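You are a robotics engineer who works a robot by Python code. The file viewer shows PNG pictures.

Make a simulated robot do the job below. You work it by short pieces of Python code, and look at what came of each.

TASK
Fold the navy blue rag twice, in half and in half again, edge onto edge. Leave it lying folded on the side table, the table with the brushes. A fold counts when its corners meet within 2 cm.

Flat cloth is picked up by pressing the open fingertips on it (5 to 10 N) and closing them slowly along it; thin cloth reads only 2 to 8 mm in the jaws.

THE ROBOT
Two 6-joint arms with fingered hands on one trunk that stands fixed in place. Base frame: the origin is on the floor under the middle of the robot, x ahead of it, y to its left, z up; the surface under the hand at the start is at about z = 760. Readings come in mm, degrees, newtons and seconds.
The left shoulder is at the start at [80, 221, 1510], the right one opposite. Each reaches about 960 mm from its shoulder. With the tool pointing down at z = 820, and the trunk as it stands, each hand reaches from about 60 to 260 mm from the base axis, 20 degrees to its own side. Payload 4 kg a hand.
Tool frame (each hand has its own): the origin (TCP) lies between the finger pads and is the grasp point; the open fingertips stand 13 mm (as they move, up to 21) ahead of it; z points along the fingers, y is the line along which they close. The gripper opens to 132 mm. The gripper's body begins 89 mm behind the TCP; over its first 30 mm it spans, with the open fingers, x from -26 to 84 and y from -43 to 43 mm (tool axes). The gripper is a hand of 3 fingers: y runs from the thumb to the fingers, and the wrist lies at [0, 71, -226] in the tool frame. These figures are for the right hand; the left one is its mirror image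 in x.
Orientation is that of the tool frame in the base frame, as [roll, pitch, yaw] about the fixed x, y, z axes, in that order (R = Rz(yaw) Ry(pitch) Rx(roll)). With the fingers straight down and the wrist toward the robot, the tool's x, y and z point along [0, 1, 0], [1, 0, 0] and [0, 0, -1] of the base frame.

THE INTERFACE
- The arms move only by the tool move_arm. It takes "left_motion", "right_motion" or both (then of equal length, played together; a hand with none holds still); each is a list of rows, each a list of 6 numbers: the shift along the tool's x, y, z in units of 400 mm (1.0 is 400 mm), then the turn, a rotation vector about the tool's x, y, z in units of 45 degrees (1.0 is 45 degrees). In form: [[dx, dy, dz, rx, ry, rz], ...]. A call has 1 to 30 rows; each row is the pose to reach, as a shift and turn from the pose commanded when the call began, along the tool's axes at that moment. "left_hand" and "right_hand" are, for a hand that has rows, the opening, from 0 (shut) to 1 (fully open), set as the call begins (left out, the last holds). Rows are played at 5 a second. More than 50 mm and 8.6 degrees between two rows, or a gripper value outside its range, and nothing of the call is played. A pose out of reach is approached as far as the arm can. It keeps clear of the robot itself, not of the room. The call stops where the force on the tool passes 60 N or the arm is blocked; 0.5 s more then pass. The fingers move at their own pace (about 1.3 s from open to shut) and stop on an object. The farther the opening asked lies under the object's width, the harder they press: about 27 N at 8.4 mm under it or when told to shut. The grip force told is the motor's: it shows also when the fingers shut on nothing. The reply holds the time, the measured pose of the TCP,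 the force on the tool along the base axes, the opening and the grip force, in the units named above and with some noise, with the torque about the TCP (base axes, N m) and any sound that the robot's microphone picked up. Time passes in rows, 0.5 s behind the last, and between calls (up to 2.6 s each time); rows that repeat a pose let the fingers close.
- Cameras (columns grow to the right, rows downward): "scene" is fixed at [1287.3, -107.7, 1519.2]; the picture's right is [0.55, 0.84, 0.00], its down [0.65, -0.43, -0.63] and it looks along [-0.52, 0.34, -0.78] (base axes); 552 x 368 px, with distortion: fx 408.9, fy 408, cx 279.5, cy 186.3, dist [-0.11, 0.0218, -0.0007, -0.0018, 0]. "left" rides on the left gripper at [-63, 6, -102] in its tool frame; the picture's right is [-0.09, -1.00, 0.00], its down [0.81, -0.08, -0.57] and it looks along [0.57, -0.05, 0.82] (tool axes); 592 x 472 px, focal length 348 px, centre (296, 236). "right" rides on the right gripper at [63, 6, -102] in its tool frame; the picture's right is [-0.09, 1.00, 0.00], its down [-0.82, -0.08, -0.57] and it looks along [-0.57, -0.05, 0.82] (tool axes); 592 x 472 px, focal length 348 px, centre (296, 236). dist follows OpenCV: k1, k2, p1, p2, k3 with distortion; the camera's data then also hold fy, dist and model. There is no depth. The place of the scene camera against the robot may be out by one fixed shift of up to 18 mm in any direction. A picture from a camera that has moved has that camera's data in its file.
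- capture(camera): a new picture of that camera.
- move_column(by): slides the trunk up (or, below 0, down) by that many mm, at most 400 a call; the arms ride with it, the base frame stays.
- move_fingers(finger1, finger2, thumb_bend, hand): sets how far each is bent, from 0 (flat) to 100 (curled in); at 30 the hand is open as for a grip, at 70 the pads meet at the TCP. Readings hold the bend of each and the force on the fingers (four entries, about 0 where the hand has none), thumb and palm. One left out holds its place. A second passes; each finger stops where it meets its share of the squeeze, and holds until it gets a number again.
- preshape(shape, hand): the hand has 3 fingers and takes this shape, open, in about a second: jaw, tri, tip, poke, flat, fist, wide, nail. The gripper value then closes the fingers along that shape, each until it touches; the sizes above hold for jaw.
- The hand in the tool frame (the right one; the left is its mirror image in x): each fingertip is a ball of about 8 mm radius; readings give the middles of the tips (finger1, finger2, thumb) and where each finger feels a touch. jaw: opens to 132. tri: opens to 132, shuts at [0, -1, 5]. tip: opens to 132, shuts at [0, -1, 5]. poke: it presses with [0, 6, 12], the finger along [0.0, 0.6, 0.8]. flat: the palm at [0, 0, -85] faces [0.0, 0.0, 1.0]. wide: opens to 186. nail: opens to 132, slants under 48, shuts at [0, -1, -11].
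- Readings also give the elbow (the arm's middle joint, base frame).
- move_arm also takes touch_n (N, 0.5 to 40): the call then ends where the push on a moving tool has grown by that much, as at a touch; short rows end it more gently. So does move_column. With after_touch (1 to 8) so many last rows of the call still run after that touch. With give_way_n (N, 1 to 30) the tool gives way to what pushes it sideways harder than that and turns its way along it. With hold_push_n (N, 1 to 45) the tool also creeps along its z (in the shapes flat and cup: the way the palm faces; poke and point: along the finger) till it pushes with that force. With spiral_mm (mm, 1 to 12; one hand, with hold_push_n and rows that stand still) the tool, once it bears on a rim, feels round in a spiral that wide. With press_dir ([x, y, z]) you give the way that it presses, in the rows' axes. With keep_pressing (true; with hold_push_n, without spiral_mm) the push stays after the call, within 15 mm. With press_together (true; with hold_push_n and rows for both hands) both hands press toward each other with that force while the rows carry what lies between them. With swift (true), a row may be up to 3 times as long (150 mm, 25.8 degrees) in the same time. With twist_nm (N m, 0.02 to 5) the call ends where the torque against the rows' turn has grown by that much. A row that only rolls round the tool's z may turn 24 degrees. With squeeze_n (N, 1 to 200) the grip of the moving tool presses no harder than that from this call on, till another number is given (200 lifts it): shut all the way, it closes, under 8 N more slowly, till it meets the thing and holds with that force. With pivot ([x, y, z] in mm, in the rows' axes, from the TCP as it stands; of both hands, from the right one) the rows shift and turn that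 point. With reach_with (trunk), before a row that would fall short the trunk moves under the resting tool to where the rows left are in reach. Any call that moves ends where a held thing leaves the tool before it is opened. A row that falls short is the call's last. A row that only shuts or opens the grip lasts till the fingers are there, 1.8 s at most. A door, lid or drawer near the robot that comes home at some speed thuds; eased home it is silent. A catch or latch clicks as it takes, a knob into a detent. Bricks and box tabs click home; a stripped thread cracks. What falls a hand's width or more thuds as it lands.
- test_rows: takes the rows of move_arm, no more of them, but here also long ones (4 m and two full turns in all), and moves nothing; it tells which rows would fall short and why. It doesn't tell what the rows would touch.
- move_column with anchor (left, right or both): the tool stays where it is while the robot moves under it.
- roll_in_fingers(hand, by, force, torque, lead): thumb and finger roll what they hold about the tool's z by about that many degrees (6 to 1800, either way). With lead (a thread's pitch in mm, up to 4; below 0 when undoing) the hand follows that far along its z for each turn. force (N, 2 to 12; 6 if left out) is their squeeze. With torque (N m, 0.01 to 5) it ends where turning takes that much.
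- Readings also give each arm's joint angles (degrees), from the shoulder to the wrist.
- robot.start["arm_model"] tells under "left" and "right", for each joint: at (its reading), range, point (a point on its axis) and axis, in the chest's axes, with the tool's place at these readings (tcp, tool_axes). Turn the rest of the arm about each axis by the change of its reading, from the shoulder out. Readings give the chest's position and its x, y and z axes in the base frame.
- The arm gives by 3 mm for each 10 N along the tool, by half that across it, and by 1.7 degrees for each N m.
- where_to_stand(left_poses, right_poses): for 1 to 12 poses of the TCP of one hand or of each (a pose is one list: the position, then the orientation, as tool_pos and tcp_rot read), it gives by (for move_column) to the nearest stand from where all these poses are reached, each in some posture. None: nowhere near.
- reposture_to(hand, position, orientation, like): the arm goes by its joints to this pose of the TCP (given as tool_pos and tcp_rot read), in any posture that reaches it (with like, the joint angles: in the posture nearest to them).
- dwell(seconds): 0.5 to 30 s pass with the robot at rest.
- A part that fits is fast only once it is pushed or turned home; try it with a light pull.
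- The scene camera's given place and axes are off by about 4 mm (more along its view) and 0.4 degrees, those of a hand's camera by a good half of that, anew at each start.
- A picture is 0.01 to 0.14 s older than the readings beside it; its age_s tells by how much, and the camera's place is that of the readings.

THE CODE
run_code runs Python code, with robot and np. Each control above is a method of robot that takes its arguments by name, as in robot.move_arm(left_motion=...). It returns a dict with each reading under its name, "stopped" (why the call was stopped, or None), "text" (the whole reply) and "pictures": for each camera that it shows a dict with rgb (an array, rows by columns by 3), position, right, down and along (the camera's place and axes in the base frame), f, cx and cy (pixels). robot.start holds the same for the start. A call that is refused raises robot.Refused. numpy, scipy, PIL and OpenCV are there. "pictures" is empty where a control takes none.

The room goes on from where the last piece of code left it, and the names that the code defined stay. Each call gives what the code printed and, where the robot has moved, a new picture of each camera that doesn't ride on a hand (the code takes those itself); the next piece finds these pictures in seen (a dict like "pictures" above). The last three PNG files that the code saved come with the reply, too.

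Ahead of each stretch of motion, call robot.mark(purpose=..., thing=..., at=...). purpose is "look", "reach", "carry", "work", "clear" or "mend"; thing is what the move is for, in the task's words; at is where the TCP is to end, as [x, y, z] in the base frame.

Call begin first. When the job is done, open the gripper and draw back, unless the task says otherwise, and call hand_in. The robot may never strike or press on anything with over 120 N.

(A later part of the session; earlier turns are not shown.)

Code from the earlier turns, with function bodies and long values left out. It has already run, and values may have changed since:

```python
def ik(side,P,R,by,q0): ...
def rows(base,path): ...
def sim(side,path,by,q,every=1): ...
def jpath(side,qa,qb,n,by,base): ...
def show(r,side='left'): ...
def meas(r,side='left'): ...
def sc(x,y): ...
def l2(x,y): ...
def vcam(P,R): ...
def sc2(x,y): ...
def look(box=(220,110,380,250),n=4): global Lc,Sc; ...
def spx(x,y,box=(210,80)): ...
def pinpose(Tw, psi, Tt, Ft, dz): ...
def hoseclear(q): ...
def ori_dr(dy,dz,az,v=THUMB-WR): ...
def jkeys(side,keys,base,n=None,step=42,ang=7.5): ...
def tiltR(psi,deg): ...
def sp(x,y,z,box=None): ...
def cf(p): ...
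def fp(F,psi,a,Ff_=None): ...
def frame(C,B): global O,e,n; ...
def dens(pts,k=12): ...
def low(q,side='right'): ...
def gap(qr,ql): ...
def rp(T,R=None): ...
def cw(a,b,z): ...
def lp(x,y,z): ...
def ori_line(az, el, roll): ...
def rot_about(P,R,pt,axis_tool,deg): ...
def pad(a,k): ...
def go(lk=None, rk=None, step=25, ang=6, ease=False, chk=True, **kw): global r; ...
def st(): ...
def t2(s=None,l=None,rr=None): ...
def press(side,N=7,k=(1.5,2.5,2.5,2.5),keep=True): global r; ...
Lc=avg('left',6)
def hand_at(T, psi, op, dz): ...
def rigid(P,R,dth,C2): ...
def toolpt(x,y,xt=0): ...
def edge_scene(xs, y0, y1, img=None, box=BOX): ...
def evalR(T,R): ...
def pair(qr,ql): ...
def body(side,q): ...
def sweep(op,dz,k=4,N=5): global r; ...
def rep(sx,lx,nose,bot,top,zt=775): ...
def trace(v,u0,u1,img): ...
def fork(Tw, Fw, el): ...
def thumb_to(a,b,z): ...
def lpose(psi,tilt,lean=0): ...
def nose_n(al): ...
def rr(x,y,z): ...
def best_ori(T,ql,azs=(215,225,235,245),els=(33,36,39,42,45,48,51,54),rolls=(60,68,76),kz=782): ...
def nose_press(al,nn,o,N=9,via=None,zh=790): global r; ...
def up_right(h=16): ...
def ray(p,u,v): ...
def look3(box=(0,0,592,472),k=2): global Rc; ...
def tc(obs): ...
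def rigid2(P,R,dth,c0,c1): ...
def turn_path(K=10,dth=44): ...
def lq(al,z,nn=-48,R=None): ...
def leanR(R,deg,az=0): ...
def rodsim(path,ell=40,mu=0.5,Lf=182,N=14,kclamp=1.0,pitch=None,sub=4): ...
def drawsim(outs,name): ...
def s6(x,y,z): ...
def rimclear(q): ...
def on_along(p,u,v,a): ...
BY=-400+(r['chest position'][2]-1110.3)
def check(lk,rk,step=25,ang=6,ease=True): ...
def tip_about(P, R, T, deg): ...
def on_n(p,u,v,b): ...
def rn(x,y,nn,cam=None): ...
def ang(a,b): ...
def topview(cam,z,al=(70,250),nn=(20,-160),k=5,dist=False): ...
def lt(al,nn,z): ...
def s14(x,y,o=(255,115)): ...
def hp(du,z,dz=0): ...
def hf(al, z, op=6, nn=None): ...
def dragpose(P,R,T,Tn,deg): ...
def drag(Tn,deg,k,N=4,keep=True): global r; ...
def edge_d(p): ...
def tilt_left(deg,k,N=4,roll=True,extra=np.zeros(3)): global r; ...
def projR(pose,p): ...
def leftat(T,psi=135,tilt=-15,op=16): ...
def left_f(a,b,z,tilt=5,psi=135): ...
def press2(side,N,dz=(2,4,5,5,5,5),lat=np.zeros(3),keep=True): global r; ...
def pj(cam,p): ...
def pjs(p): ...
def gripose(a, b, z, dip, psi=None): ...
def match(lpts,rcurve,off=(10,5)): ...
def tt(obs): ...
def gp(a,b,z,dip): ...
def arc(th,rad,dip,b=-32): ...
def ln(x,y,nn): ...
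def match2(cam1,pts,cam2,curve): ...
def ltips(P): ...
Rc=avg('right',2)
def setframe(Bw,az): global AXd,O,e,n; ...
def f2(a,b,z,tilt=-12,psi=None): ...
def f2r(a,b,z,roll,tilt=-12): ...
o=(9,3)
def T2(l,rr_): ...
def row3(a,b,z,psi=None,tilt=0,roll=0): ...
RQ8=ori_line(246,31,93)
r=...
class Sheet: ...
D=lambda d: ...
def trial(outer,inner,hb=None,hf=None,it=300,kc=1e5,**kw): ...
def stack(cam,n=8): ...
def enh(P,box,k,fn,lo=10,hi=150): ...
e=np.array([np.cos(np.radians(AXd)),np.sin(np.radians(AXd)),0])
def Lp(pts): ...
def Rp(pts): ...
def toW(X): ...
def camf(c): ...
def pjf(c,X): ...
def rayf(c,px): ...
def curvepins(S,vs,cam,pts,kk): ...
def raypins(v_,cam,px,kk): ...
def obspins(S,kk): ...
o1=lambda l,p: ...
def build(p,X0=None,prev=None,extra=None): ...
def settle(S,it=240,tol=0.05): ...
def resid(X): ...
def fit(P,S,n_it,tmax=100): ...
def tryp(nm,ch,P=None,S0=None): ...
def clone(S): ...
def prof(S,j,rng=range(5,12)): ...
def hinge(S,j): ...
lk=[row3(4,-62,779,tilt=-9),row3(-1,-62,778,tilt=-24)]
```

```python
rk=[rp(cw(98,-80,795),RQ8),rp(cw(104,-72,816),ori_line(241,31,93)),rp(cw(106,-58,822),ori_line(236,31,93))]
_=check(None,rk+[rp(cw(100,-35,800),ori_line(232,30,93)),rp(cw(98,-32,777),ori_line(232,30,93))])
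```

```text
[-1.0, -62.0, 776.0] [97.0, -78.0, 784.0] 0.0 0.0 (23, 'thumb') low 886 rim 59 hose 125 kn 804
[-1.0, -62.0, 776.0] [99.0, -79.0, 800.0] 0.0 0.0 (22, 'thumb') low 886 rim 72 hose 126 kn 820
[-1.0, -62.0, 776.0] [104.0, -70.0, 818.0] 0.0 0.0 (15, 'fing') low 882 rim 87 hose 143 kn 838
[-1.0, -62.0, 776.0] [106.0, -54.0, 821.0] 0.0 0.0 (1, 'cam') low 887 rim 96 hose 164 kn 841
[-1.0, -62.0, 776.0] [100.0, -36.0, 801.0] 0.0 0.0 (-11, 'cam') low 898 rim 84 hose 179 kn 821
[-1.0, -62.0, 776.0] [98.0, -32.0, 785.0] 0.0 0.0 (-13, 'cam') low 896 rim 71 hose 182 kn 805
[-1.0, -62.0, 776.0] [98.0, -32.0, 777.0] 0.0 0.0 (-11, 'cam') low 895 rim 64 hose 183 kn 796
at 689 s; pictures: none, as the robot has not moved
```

```python
RQ9=ori_line(234,30,93)
lk=[row3(-4,-61,797,tilt=-19),row3(-16,-42,818,tilt=-6),row3(-28,-20,812,tilt=3)]
rk=[rp(cw(98,-80,797),RQ8),rp(cw(104,-74,820),ori_line(241,31,93)),rp(cw(108,-60,826),ori_line(237,31,93))]
_=check(lk,rk)
robot.mark(purpose='reach',thing='navy blue rag',at=lk[-1][0].round().tolist())
go(lk,rk,ease=True,step=18)
look3()
```

```text
[-1.0, -62.0, 785.0] [97.0, -77.0, 781.0] 0.0 0.0 (29, 'thumb') low 885 rim 56 hose 127 kn 800
[-3.0, -61.0, 800.0] [97.0, -79.0, 789.0] 0.0 0.0 (37, 'thumb') low 887 rim 64 hose 124 kn 809
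[-8.0, -55.0, 812.0] [98.0, -79.0, 801.0] 0.0 0.0 (45, 'fing') low 886 rim 72 hose 124 kn 821
[-13.0, -46.0, 820.0] [102.0, -77.0, 813.0] 0.0 0.0 (43, 'cam') low 883 rim 81 hose 131 kn 834
[-20.0, -35.0, 820.0] [105.0, -72.0, 822.0] 0.0 0.0 (37, 'cam') low 881 rim 88 hose 141 kn 842
[-26.0, -25.0, 818.0] [107.0, -64.0, 825.0] 0.0 0.0 (37, 'cam') low 883 rim 94 hose 151 kn 846
[-28.0, -20.0, 815.0] [108.0, -60.0, 826.0] 0.0 0.0 (39, 'cam') low 884 rim 97 hose 156 kn 846
rows 8 err 0.0 gap 27.0 hose 123.0 low 881.0
t 691.2 None L [[-27.6, -7.0, 806.1], [-27.2, -30.1, 805.7], [-29.1, -18.7, 808.2]] [1.1, 0.4, 0.4] R thumb [107.9, -61.7, 818.9] [0.1, -0.5, 0.1]
at 693 s; pictures: scene, b.png, c.png, a.png
```

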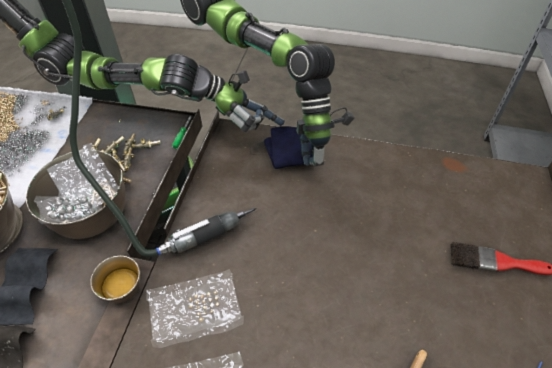

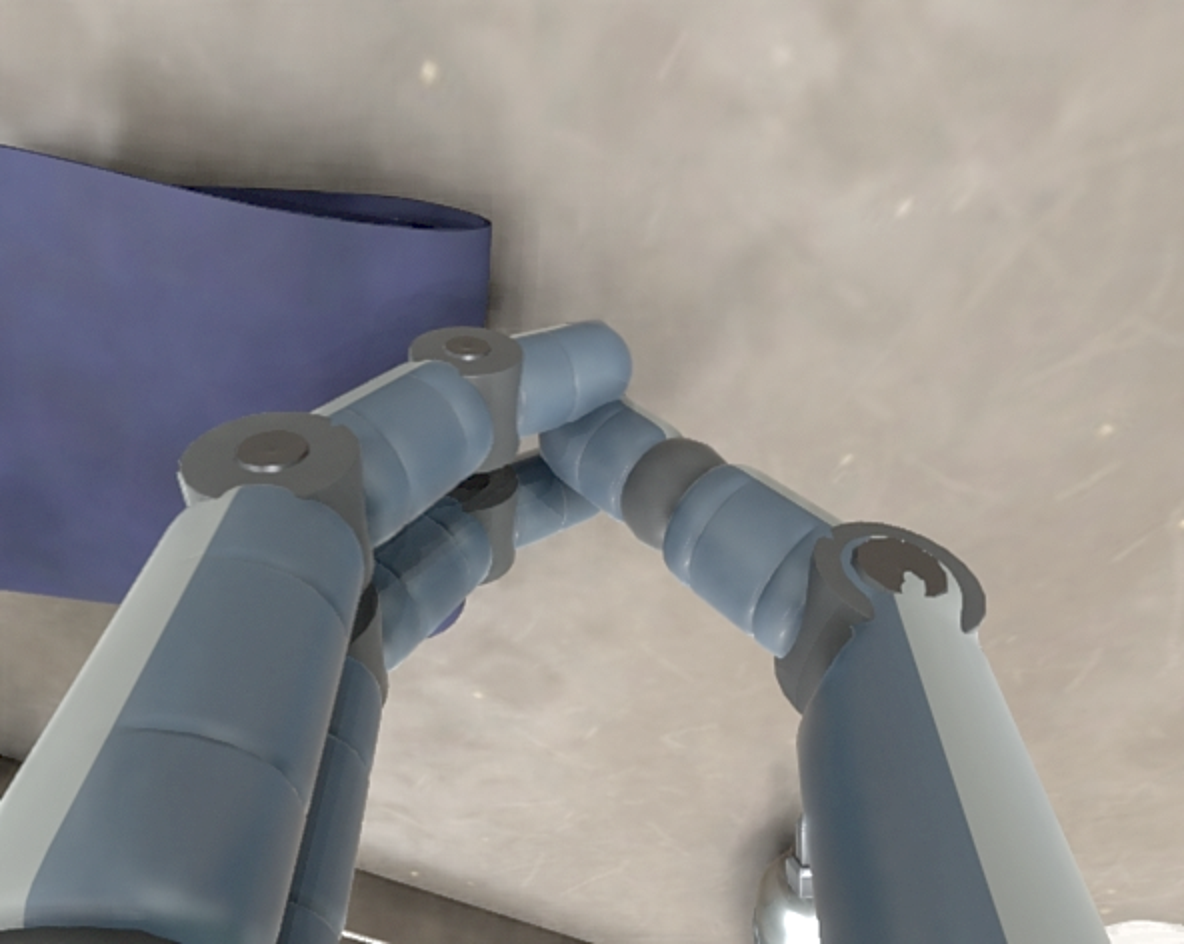

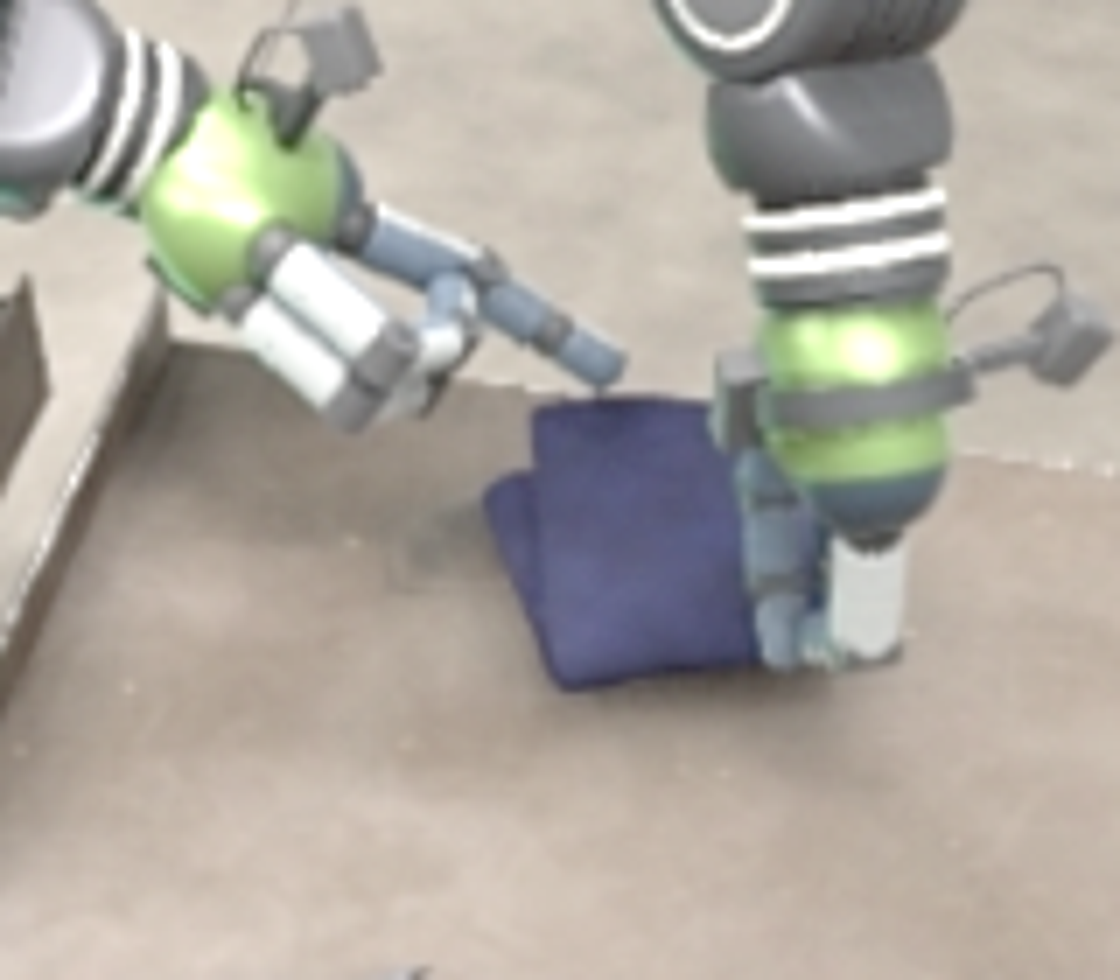

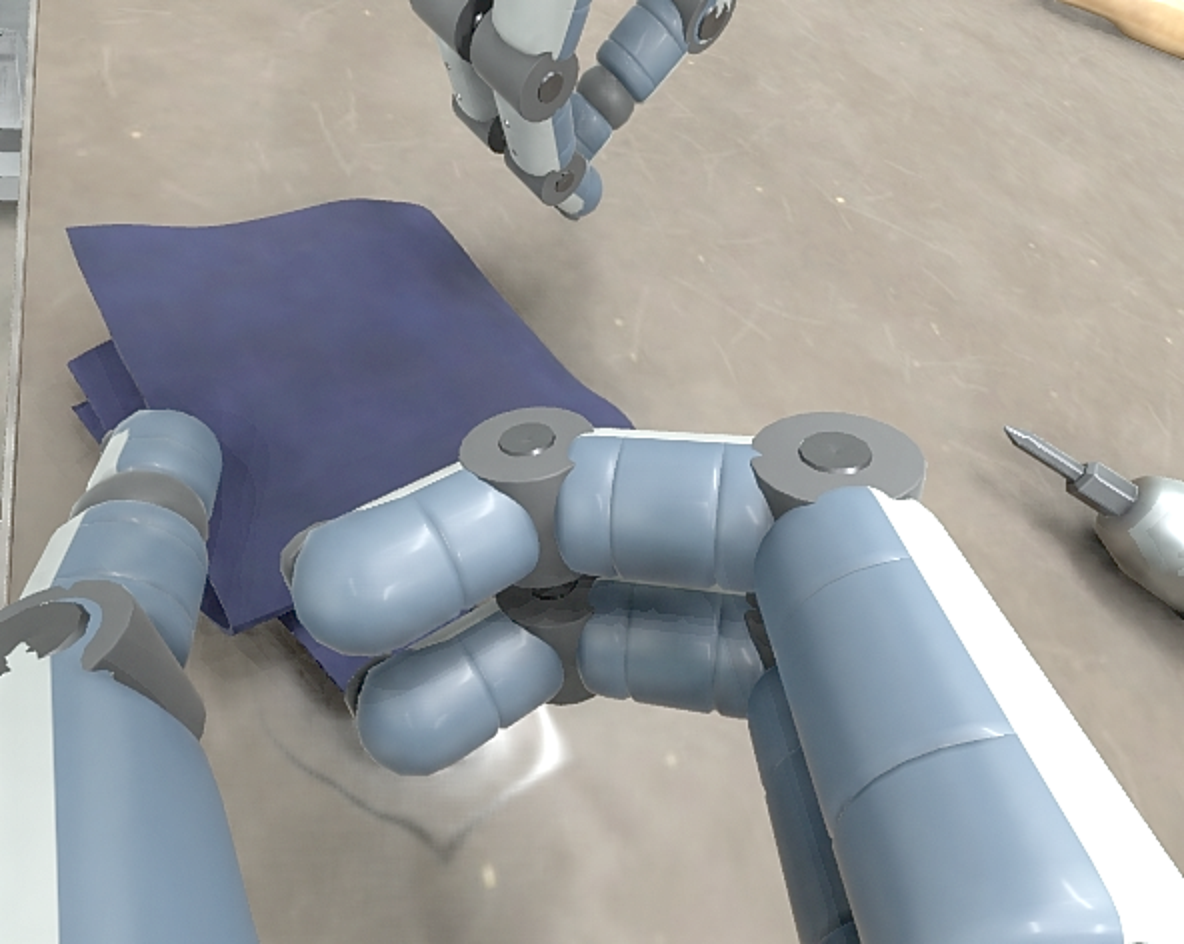

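```python
print('tip',T2((490,222),(428,208)),T2((490,222),(440,222)))
print('NR',t2(s=(535,408),rr=(232+o[0],632+o[1])))
for z in (790,800,810): print('C',rr(66+o[0],228+o[1],z))
print('D',rr(68+o[0],363+o[1],777),'B',rr(71+o[0],407+o[1],763),'NL',cf(sp(484,492,763)),cf(sp(495,482,770)),'junc',cf(sp(565,688,770)))
print(match([(2,145),(80,160),(160,182),(240,203),(320,217),(400,228),(450,231)],[(66,228),(110,224),(170,226),(220,225),(270,216),(320,204),(360,198),(400,201),(428,208)],off=o))
print('base edge',[lp(x,y,763).tolist() for x,y in ((190,186),(280,189),(370,194),(440,204))])
```

```text
tip ([-4.3, 7.8, 776.5], [1.1, 1.1]) ([-5.2, 5.4, 772.4], [1.0, 1.0])
NR ([115.5, -85.7, 795.5], 2.1)
C [ 93.8  29.9 790. ]
C [ 95.4  18.9 800. ]
C [ 97.    7.8 810. ]
D [110.5   1.8 777. ] B [115.2   0.2 763. ] NL [ 110.2 -104.8  763. ] [ 107.4 -101.   770. ] junc [  1.6 -98.6 770. ]
(2, 145) [ 71.3  15.6 793.5] 0.3
(80, 160) [ 60.9  13.9 791. ] 0.9
(160, 182) [ 48.2  11.8 791. ] 0.3
(240, 203) [ 34.8  10.  791.5] 0.4
(320, 217) [ 22.    8.7 790. ] 0.6
(400, 228) [  9.5   6.9 785.5] 0.5
(450, 231) [  1.5   6.  781. ] 0.3
None
base edge [[59.7, 3.8, 763.0], [40.8, 5.2, 763.0], [22.1, 6.2, 763.0], [7.6, 5.8, 763.0]]
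at 693 s; pictures: none, as the robot has not moved
```

```python
rk=[rp(cw(96,-36,818),RQ9),rp(cw(90,-27,800),RQ9),rp(cw(90,-28,783),RQ9)]
lk=[row3(-27,-14,795,tilt=3),row3(-24,-12,780,tilt=3)]
_=check(lk,rk)
r_save=r
ql=np.array(r['left_joint angles']); qr=np.array(r['right_joint angles'])
qr,_=ik('right',*rp(cw(90,-28,774),RQ9),BY,qr)
for P in (row3(-8,-12,779,tilt=-5),row3(6,-12,779,tilt=-18),row3(0,-12,772,tilt=-24)):
    ql,er=ik('left',*P,BY,ql); print(er,pair(qr,ql)[:2])
```

```text
[-29.0, -17.0, 807.0] [104.0, -53.0, 820.0] 0.0 0.0 (39, 'cam') low 889 rim 97 hose 161 kn 841
[-28.0, -15.0, 801.0] [97.0, -38.0, 818.0] 0.0 0.0 (34, 'cam') low 899 rim 100 hose 167 kn 838
[-27.0, -13.0, 793.0] [90.0, -28.0, 804.0] 0.0 0.0 (40, 'cam') low 908 rim 91 hose 167 kn 824
[-25.0, -12.0, 786.0] [90.0, -27.0, 790.0] 0.0 0.0 (49, 'cam') low 905 rim 79 hose 170 kn 810
[-24.0, -12.0, 783.0] [90.0, -28.0, 783.0] 0.0 0.0 (54, 'cam') low 904 rim 73 hose 171 kn 802
3.160008086946153e-13 (45, 'thumb')
3.611132130008666e-13 (22, 'thumb')
6.04825848161494e-13 (18, 'thumb')
at 693 s; pictures: none, as the robot has not moved
```

```python
robot.mark(purpose='work',thing='navy blue rag',at=row3(0,-12,774,tilt=-24)[0].round().tolist())
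go(lk,rk,ease=True,step=14)
press2('right',7,dz=(3,5,7,7,7))
go([row3(-8,-12,779,tilt=-5),row3(6,-12,779,tilt=-17),row3(1,-12,778,tilt=-24)],None,step=6,ang=4)
look3()
```

```text
rows 7 err 0.0 gap 34.0 hose 160.0 low 887.0
t 696.4 None L [[-21.6, 1.1, 779.0], [-22.0, -23.6, 778.5], [-24.0, -11.0, 780.7]] [0.3, 0.2, 0.1] R thumb [89.8, -28.0, 782.1] [0.9, 0.1, -0.8]
t 697.9 None L [[-21.4, 0.9, 779.5], [-21.7, -23.8, 779.0], [-23.7, -11.2, 781.2]] [0.1, -1.2, 0.4] R thumb [90.7, -29.6, 775.0] [0.3, -0.3, 7.5]
rows 8 err 0.0 gap 23.0 hose 173.0 low 899.0
t 701.1 None L [[-0.1, -1.7, 777.4], [-0.4, -25.5, 777.3], [1.1, -13.6, 778.7]] [0.1, 0.8, -0.2] R thumb [90.8, -29.6, 775.1] [-1.4, 0.4, 7.8]
at 703 s; pictures: scene, b.png, c.png, a.png
```

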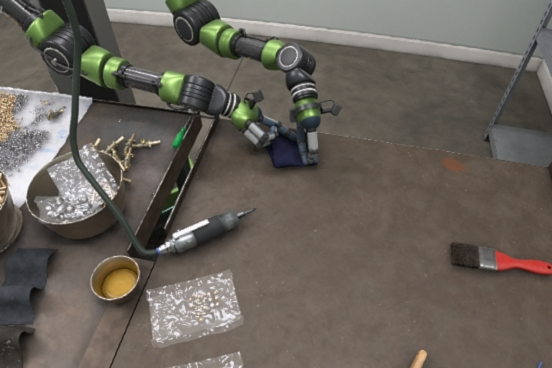

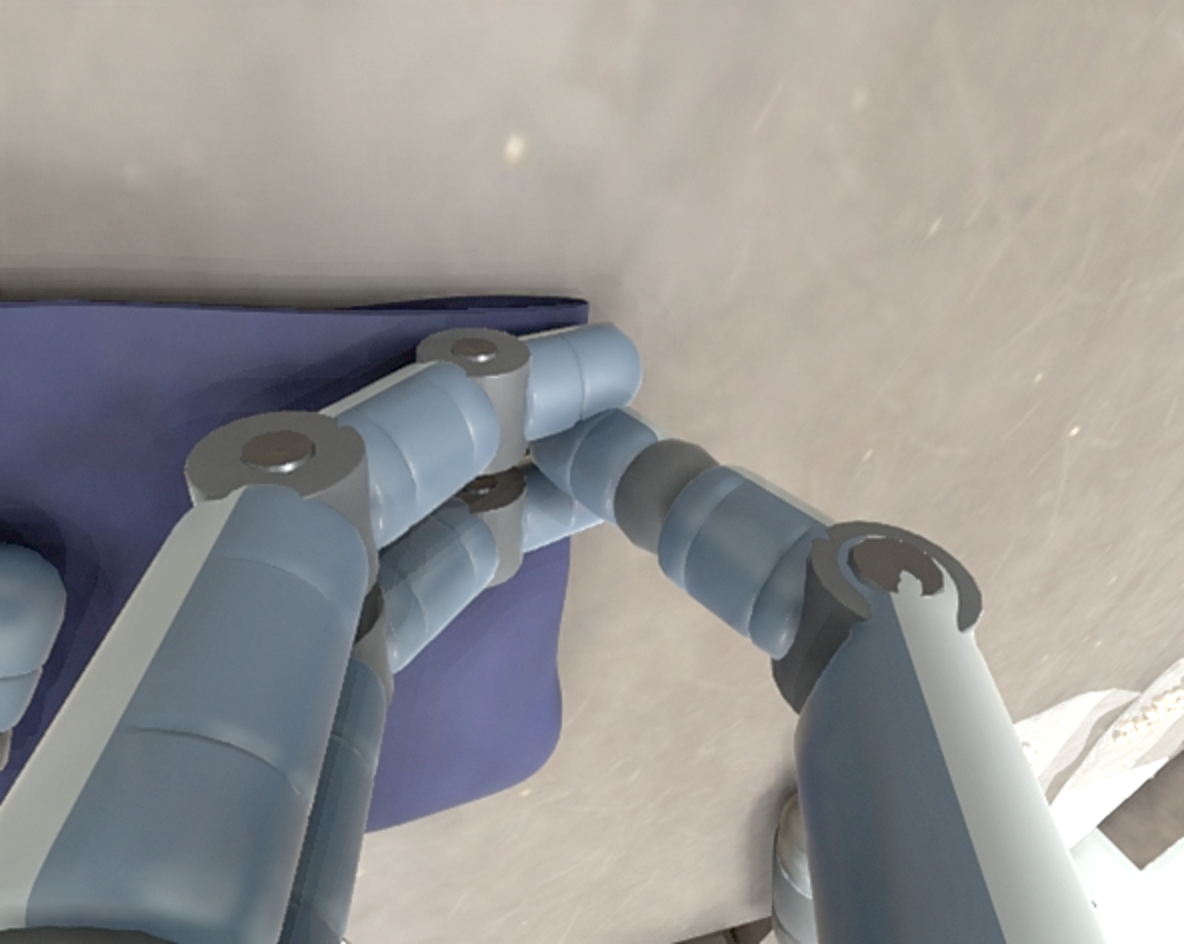

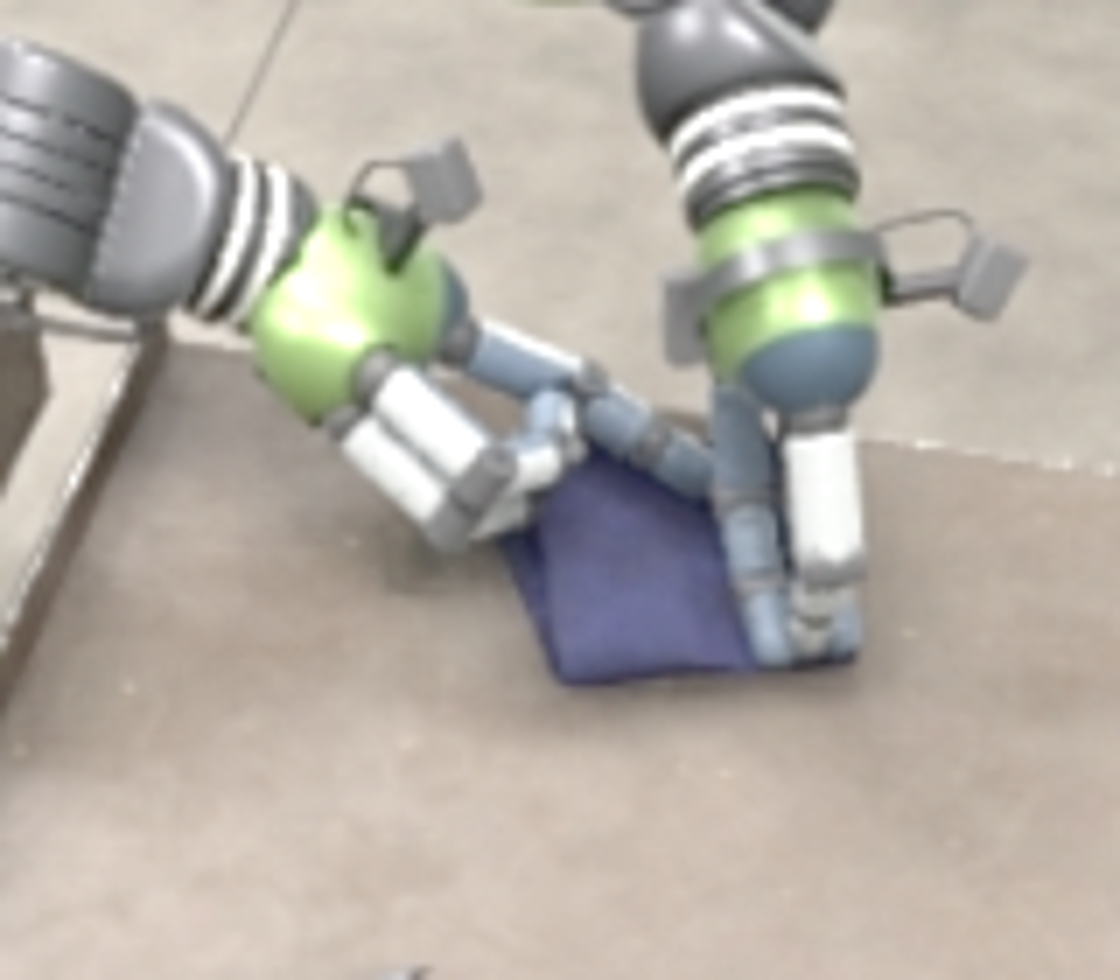

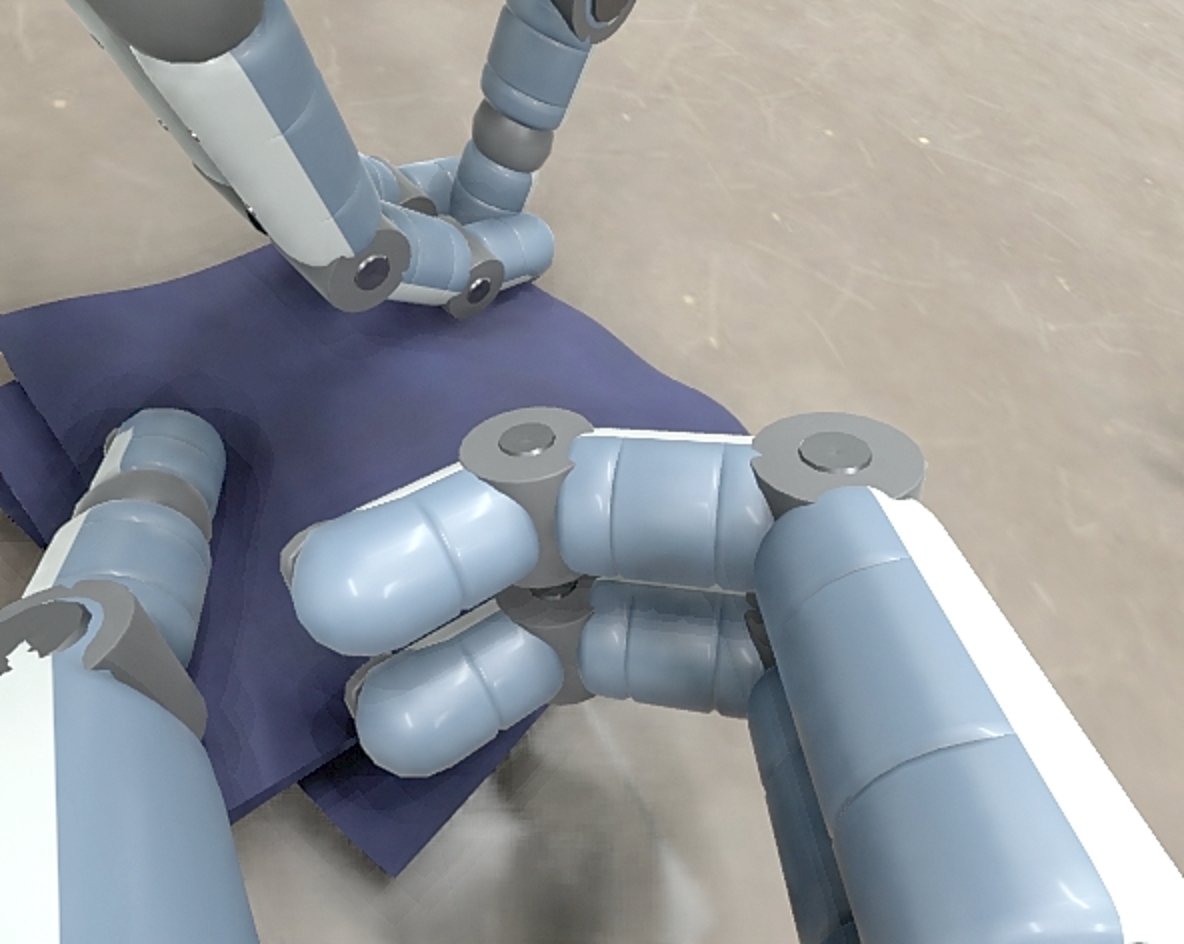

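```python
print('before',[lp(x,y,764).tolist() for x,y in ((588,302),(570,545),(558,650))],'NL',rr(398+o[0],877+o[1],763))
press2('left',9,dz=(2,4,4,4,4,4),lat=1.5*e)
look3()
```

```text
before [[-3.5, 3.1, 764.0], [-4.8, -54.3, 764.0], [-4.4, -89.5, 764.0]] NL [ 103.8 -108.2  763. ]
t 706.1 None L [[0.6, -2.4, 773.3], [0.1, -25.8, 773.7], [1.8, -14.3, 774.6]] [-0.5, -2.0, 8.4] R thumb [90.7, -29.6, 775.4] [-0.2, -0.7, 5.6]
at 706 s; pictures: scene, b.png, c.png, a.png
```

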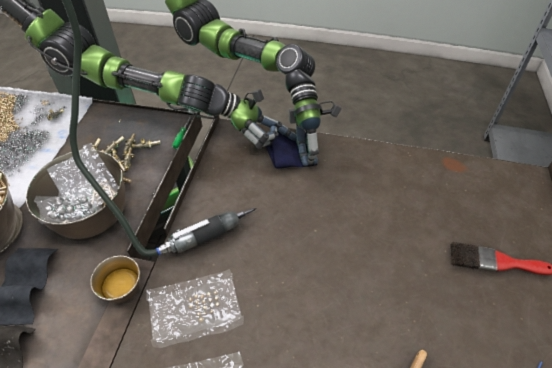

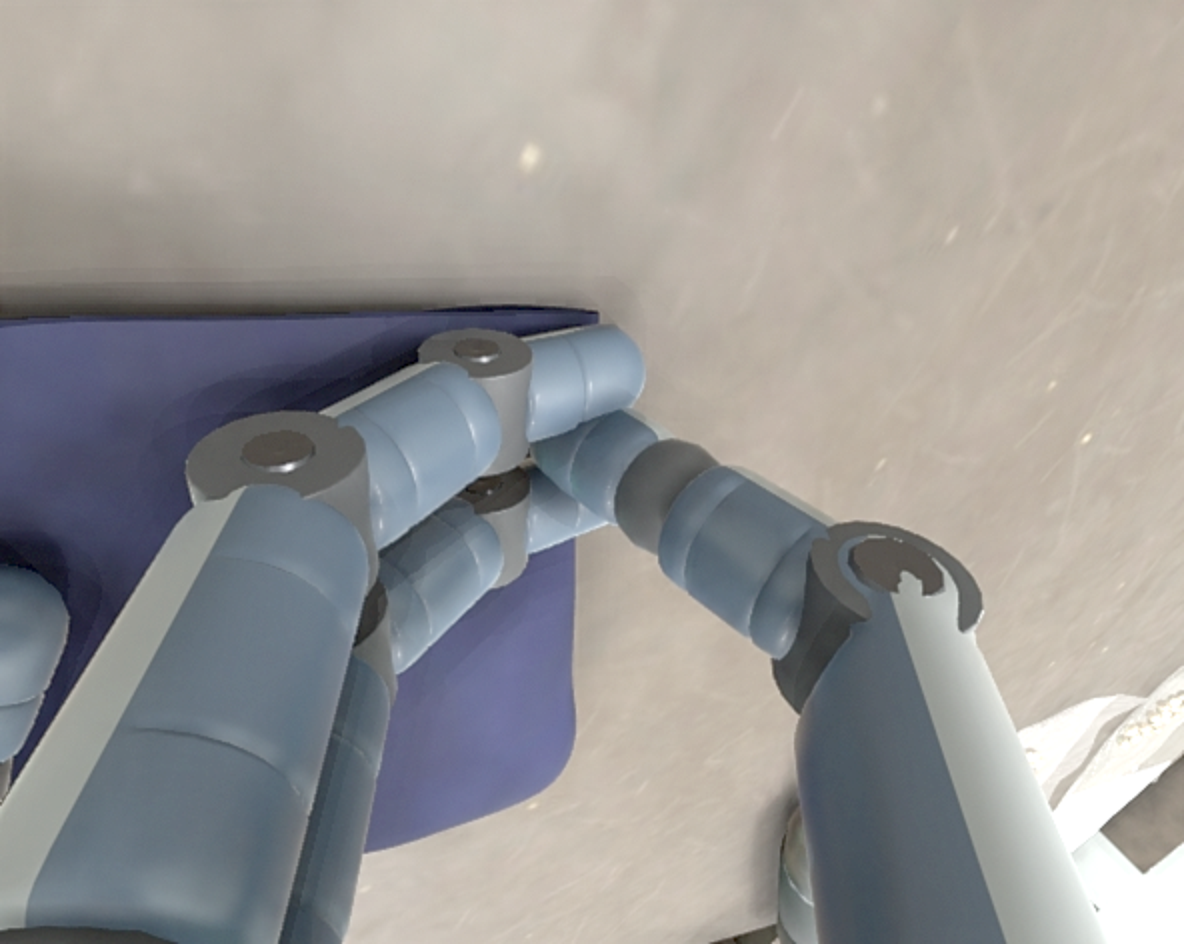

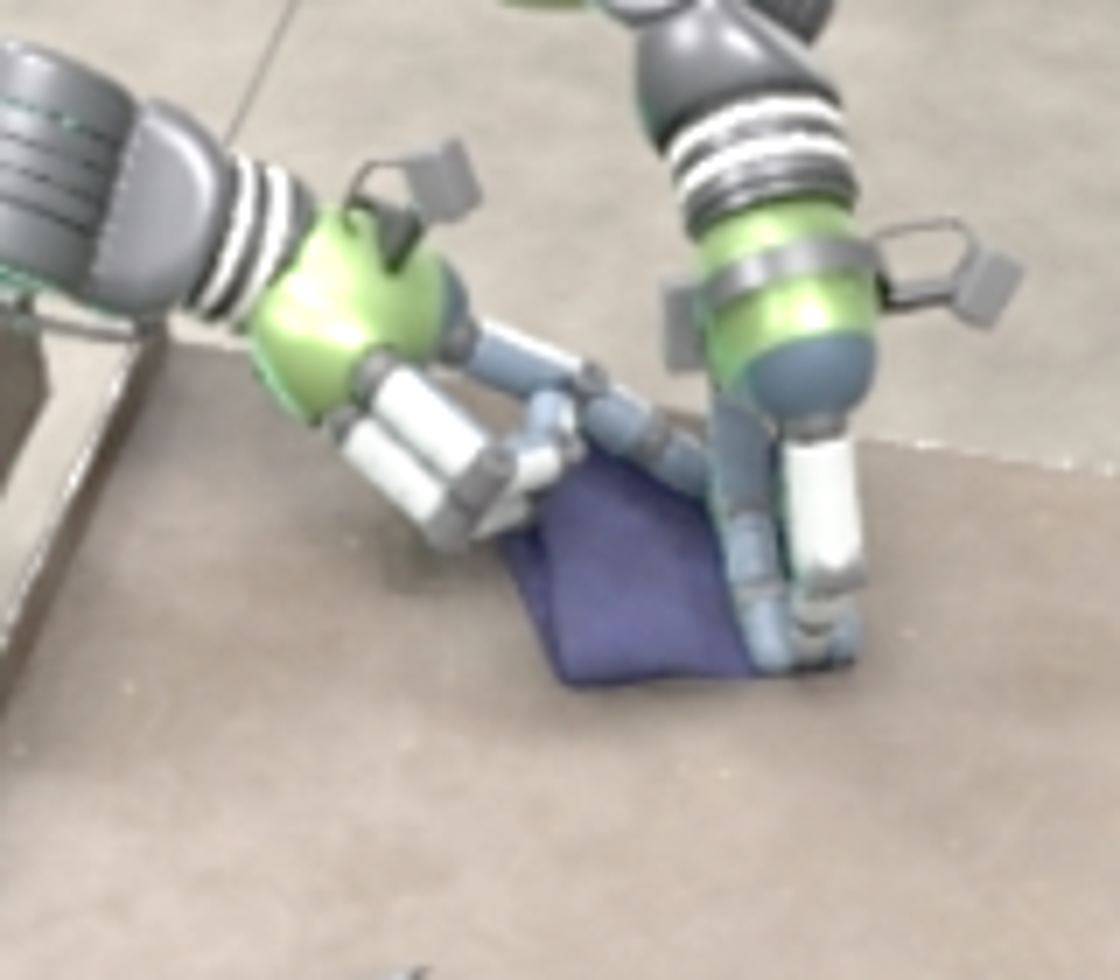

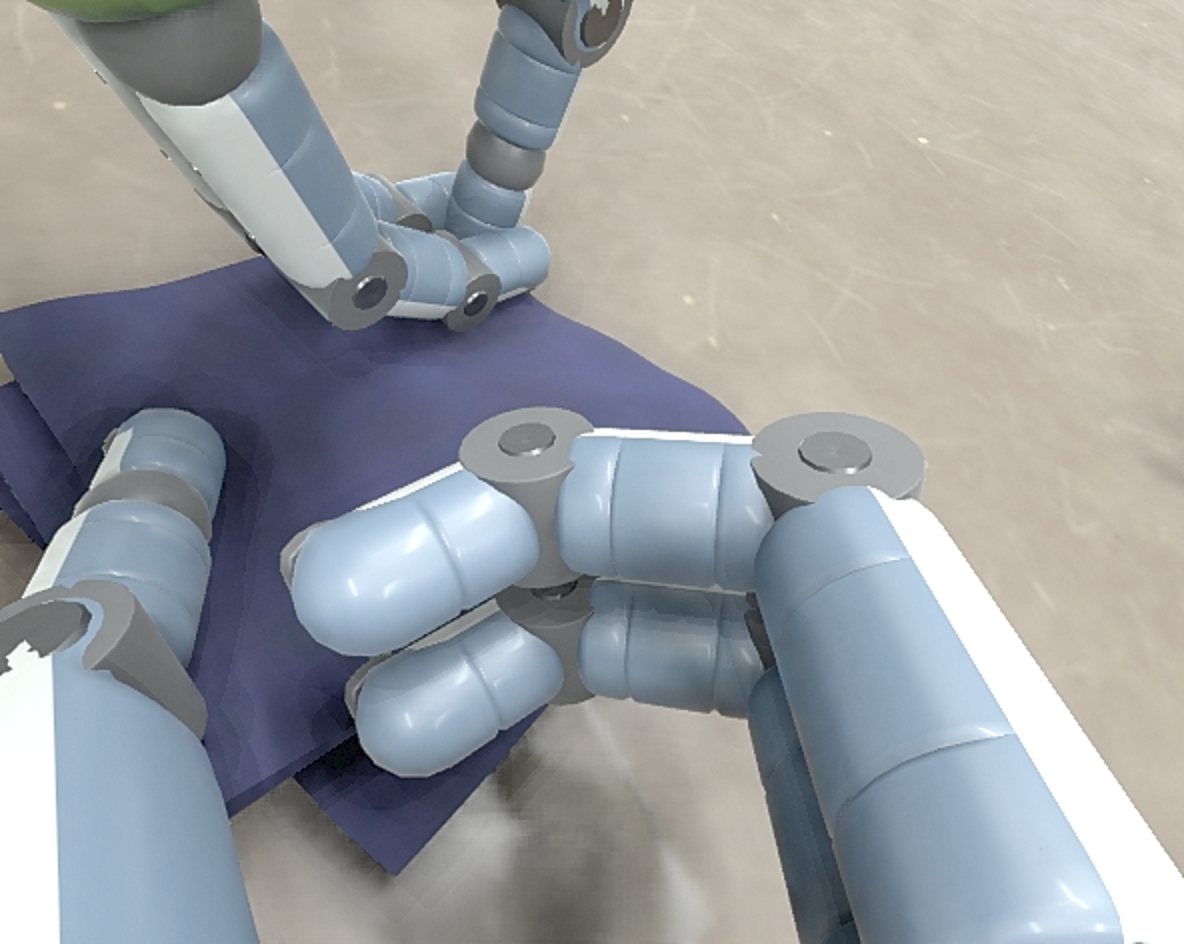

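```python
Ls=stack('left',6); Rs=stack('right',6)
enh(Ls,(150,130,330,200),6,'b.png',10,170); enh(Rs,(0,120,200,450),3,'a.png',30,170)
print('tip',lp(598,314,764),'edge',[lp(x,y,z).tolist() for x,y,z in ((2,322,775),(200,318,772),(380,314,770),(500,306,764))])
print('nose',[lp(x,y,z).tolist() for x,y,z in ((576,545,766),(573,670,770),(577,730,775),(560,775,778),(510,805,780),(370,852,782))])
for nm,p_,z in (('Cfree',(2,313),782),('Cend',(18,382),776),('Cend',(55,445),772),('Cend',(78,478),770),('Dend',(2,465),770),('Dend',(40,535),768),('Bend',(2,510),763),('Bend',(42,548),763),('Bend',(298,780),763),('NL',(397,875),763),('hemb',(545,708),763),('hemf',(228,815),790),('hemf',(355,738),790)): print(nm,rr(p_[0]+o[0],p_[1]+o[1],z))
```

```text
tip [ -3.    4.4 764. ] edge [[75.4, 14.4, 775.0], [56.6, 12.0, 772.0], [34.4, 9.9, 770.0], [14.7, 7.1, 764.0]]
nose [[-2.6, -46.8, 766.0], [-3.3, -83.1, 770.0], [-3.8, -100.3, 775.0], [1.1, -112.6, 778.0], [14.9, -114.3, 780.0], [47.9, -108.8, 782.0]]
Cfree [ 97.6  11.2 782. ]
Cend [102.3   1.1 776. ]
Cend [103.9 -11.6 772. ]
Cend [104.3 -18.6 770. ]
Dend [112.3  -8.8 770. ]
Dend [114.2 -23.9 768. ]
Bend [116.9 -12.  763. ]
Bend [115.5 -23.1 763. ]
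Bend [106.4 -85.6 763. ]
NL [ 103.8 -107.8  763. ]
hemb [  68.2 -105.7  763. ]
hemf [114.2 -88.2 790. ]
hemf [ 97.5 -91.4 790. ]
at 706 s; pictures: b.png, a.png
```

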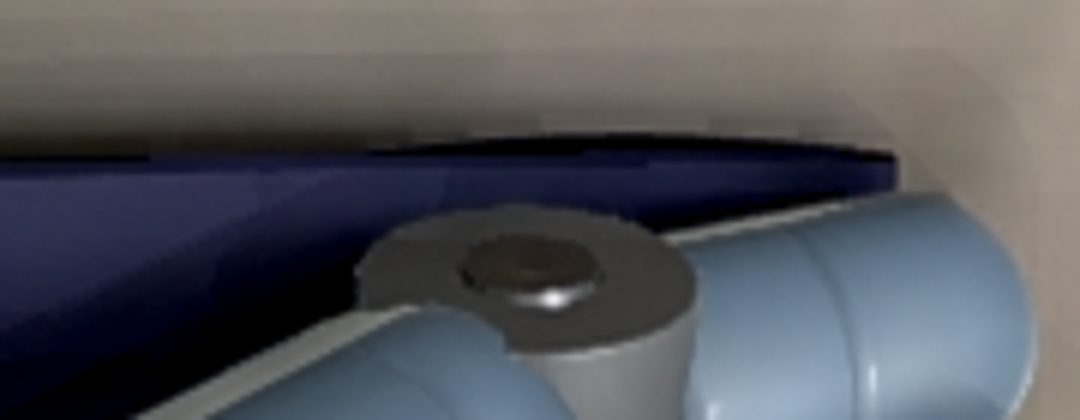

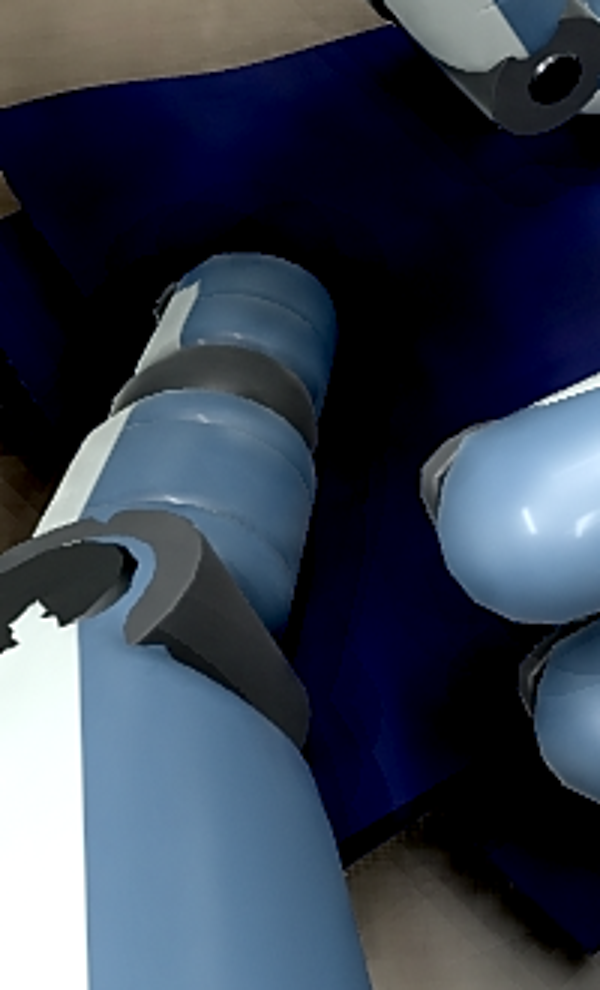

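```python
robot.mark(purpose='mend',thing='navy blue rag',at=row3(16,-11,781,tilt=5)[0].round().tolist())
go([row3(-3,-12,796,tilt=-18),row3(-18,-11,803,tilt=-5),row3(-27,-11,790,tilt=5)],None,step=12,ang=6,ease=True)
look3(); Lc_h,Rc_h=Lc,Rc
```

```text
rows 9 err 0.0 gap 22.0 hose 173.0 low 900.0
t 708.8 None L [[-25.9, 4.4, 783.1], [-27.0, -19.2, 783.4], [-27.2, -8.1, 786.0]] [-0.3, -0.4, 0.2] R thumb [90.4, -29.1, 775.3] [-1.2, 0.1, 7.5]
at 710 s; pictures: scene, b.png, c.png, a.png
```

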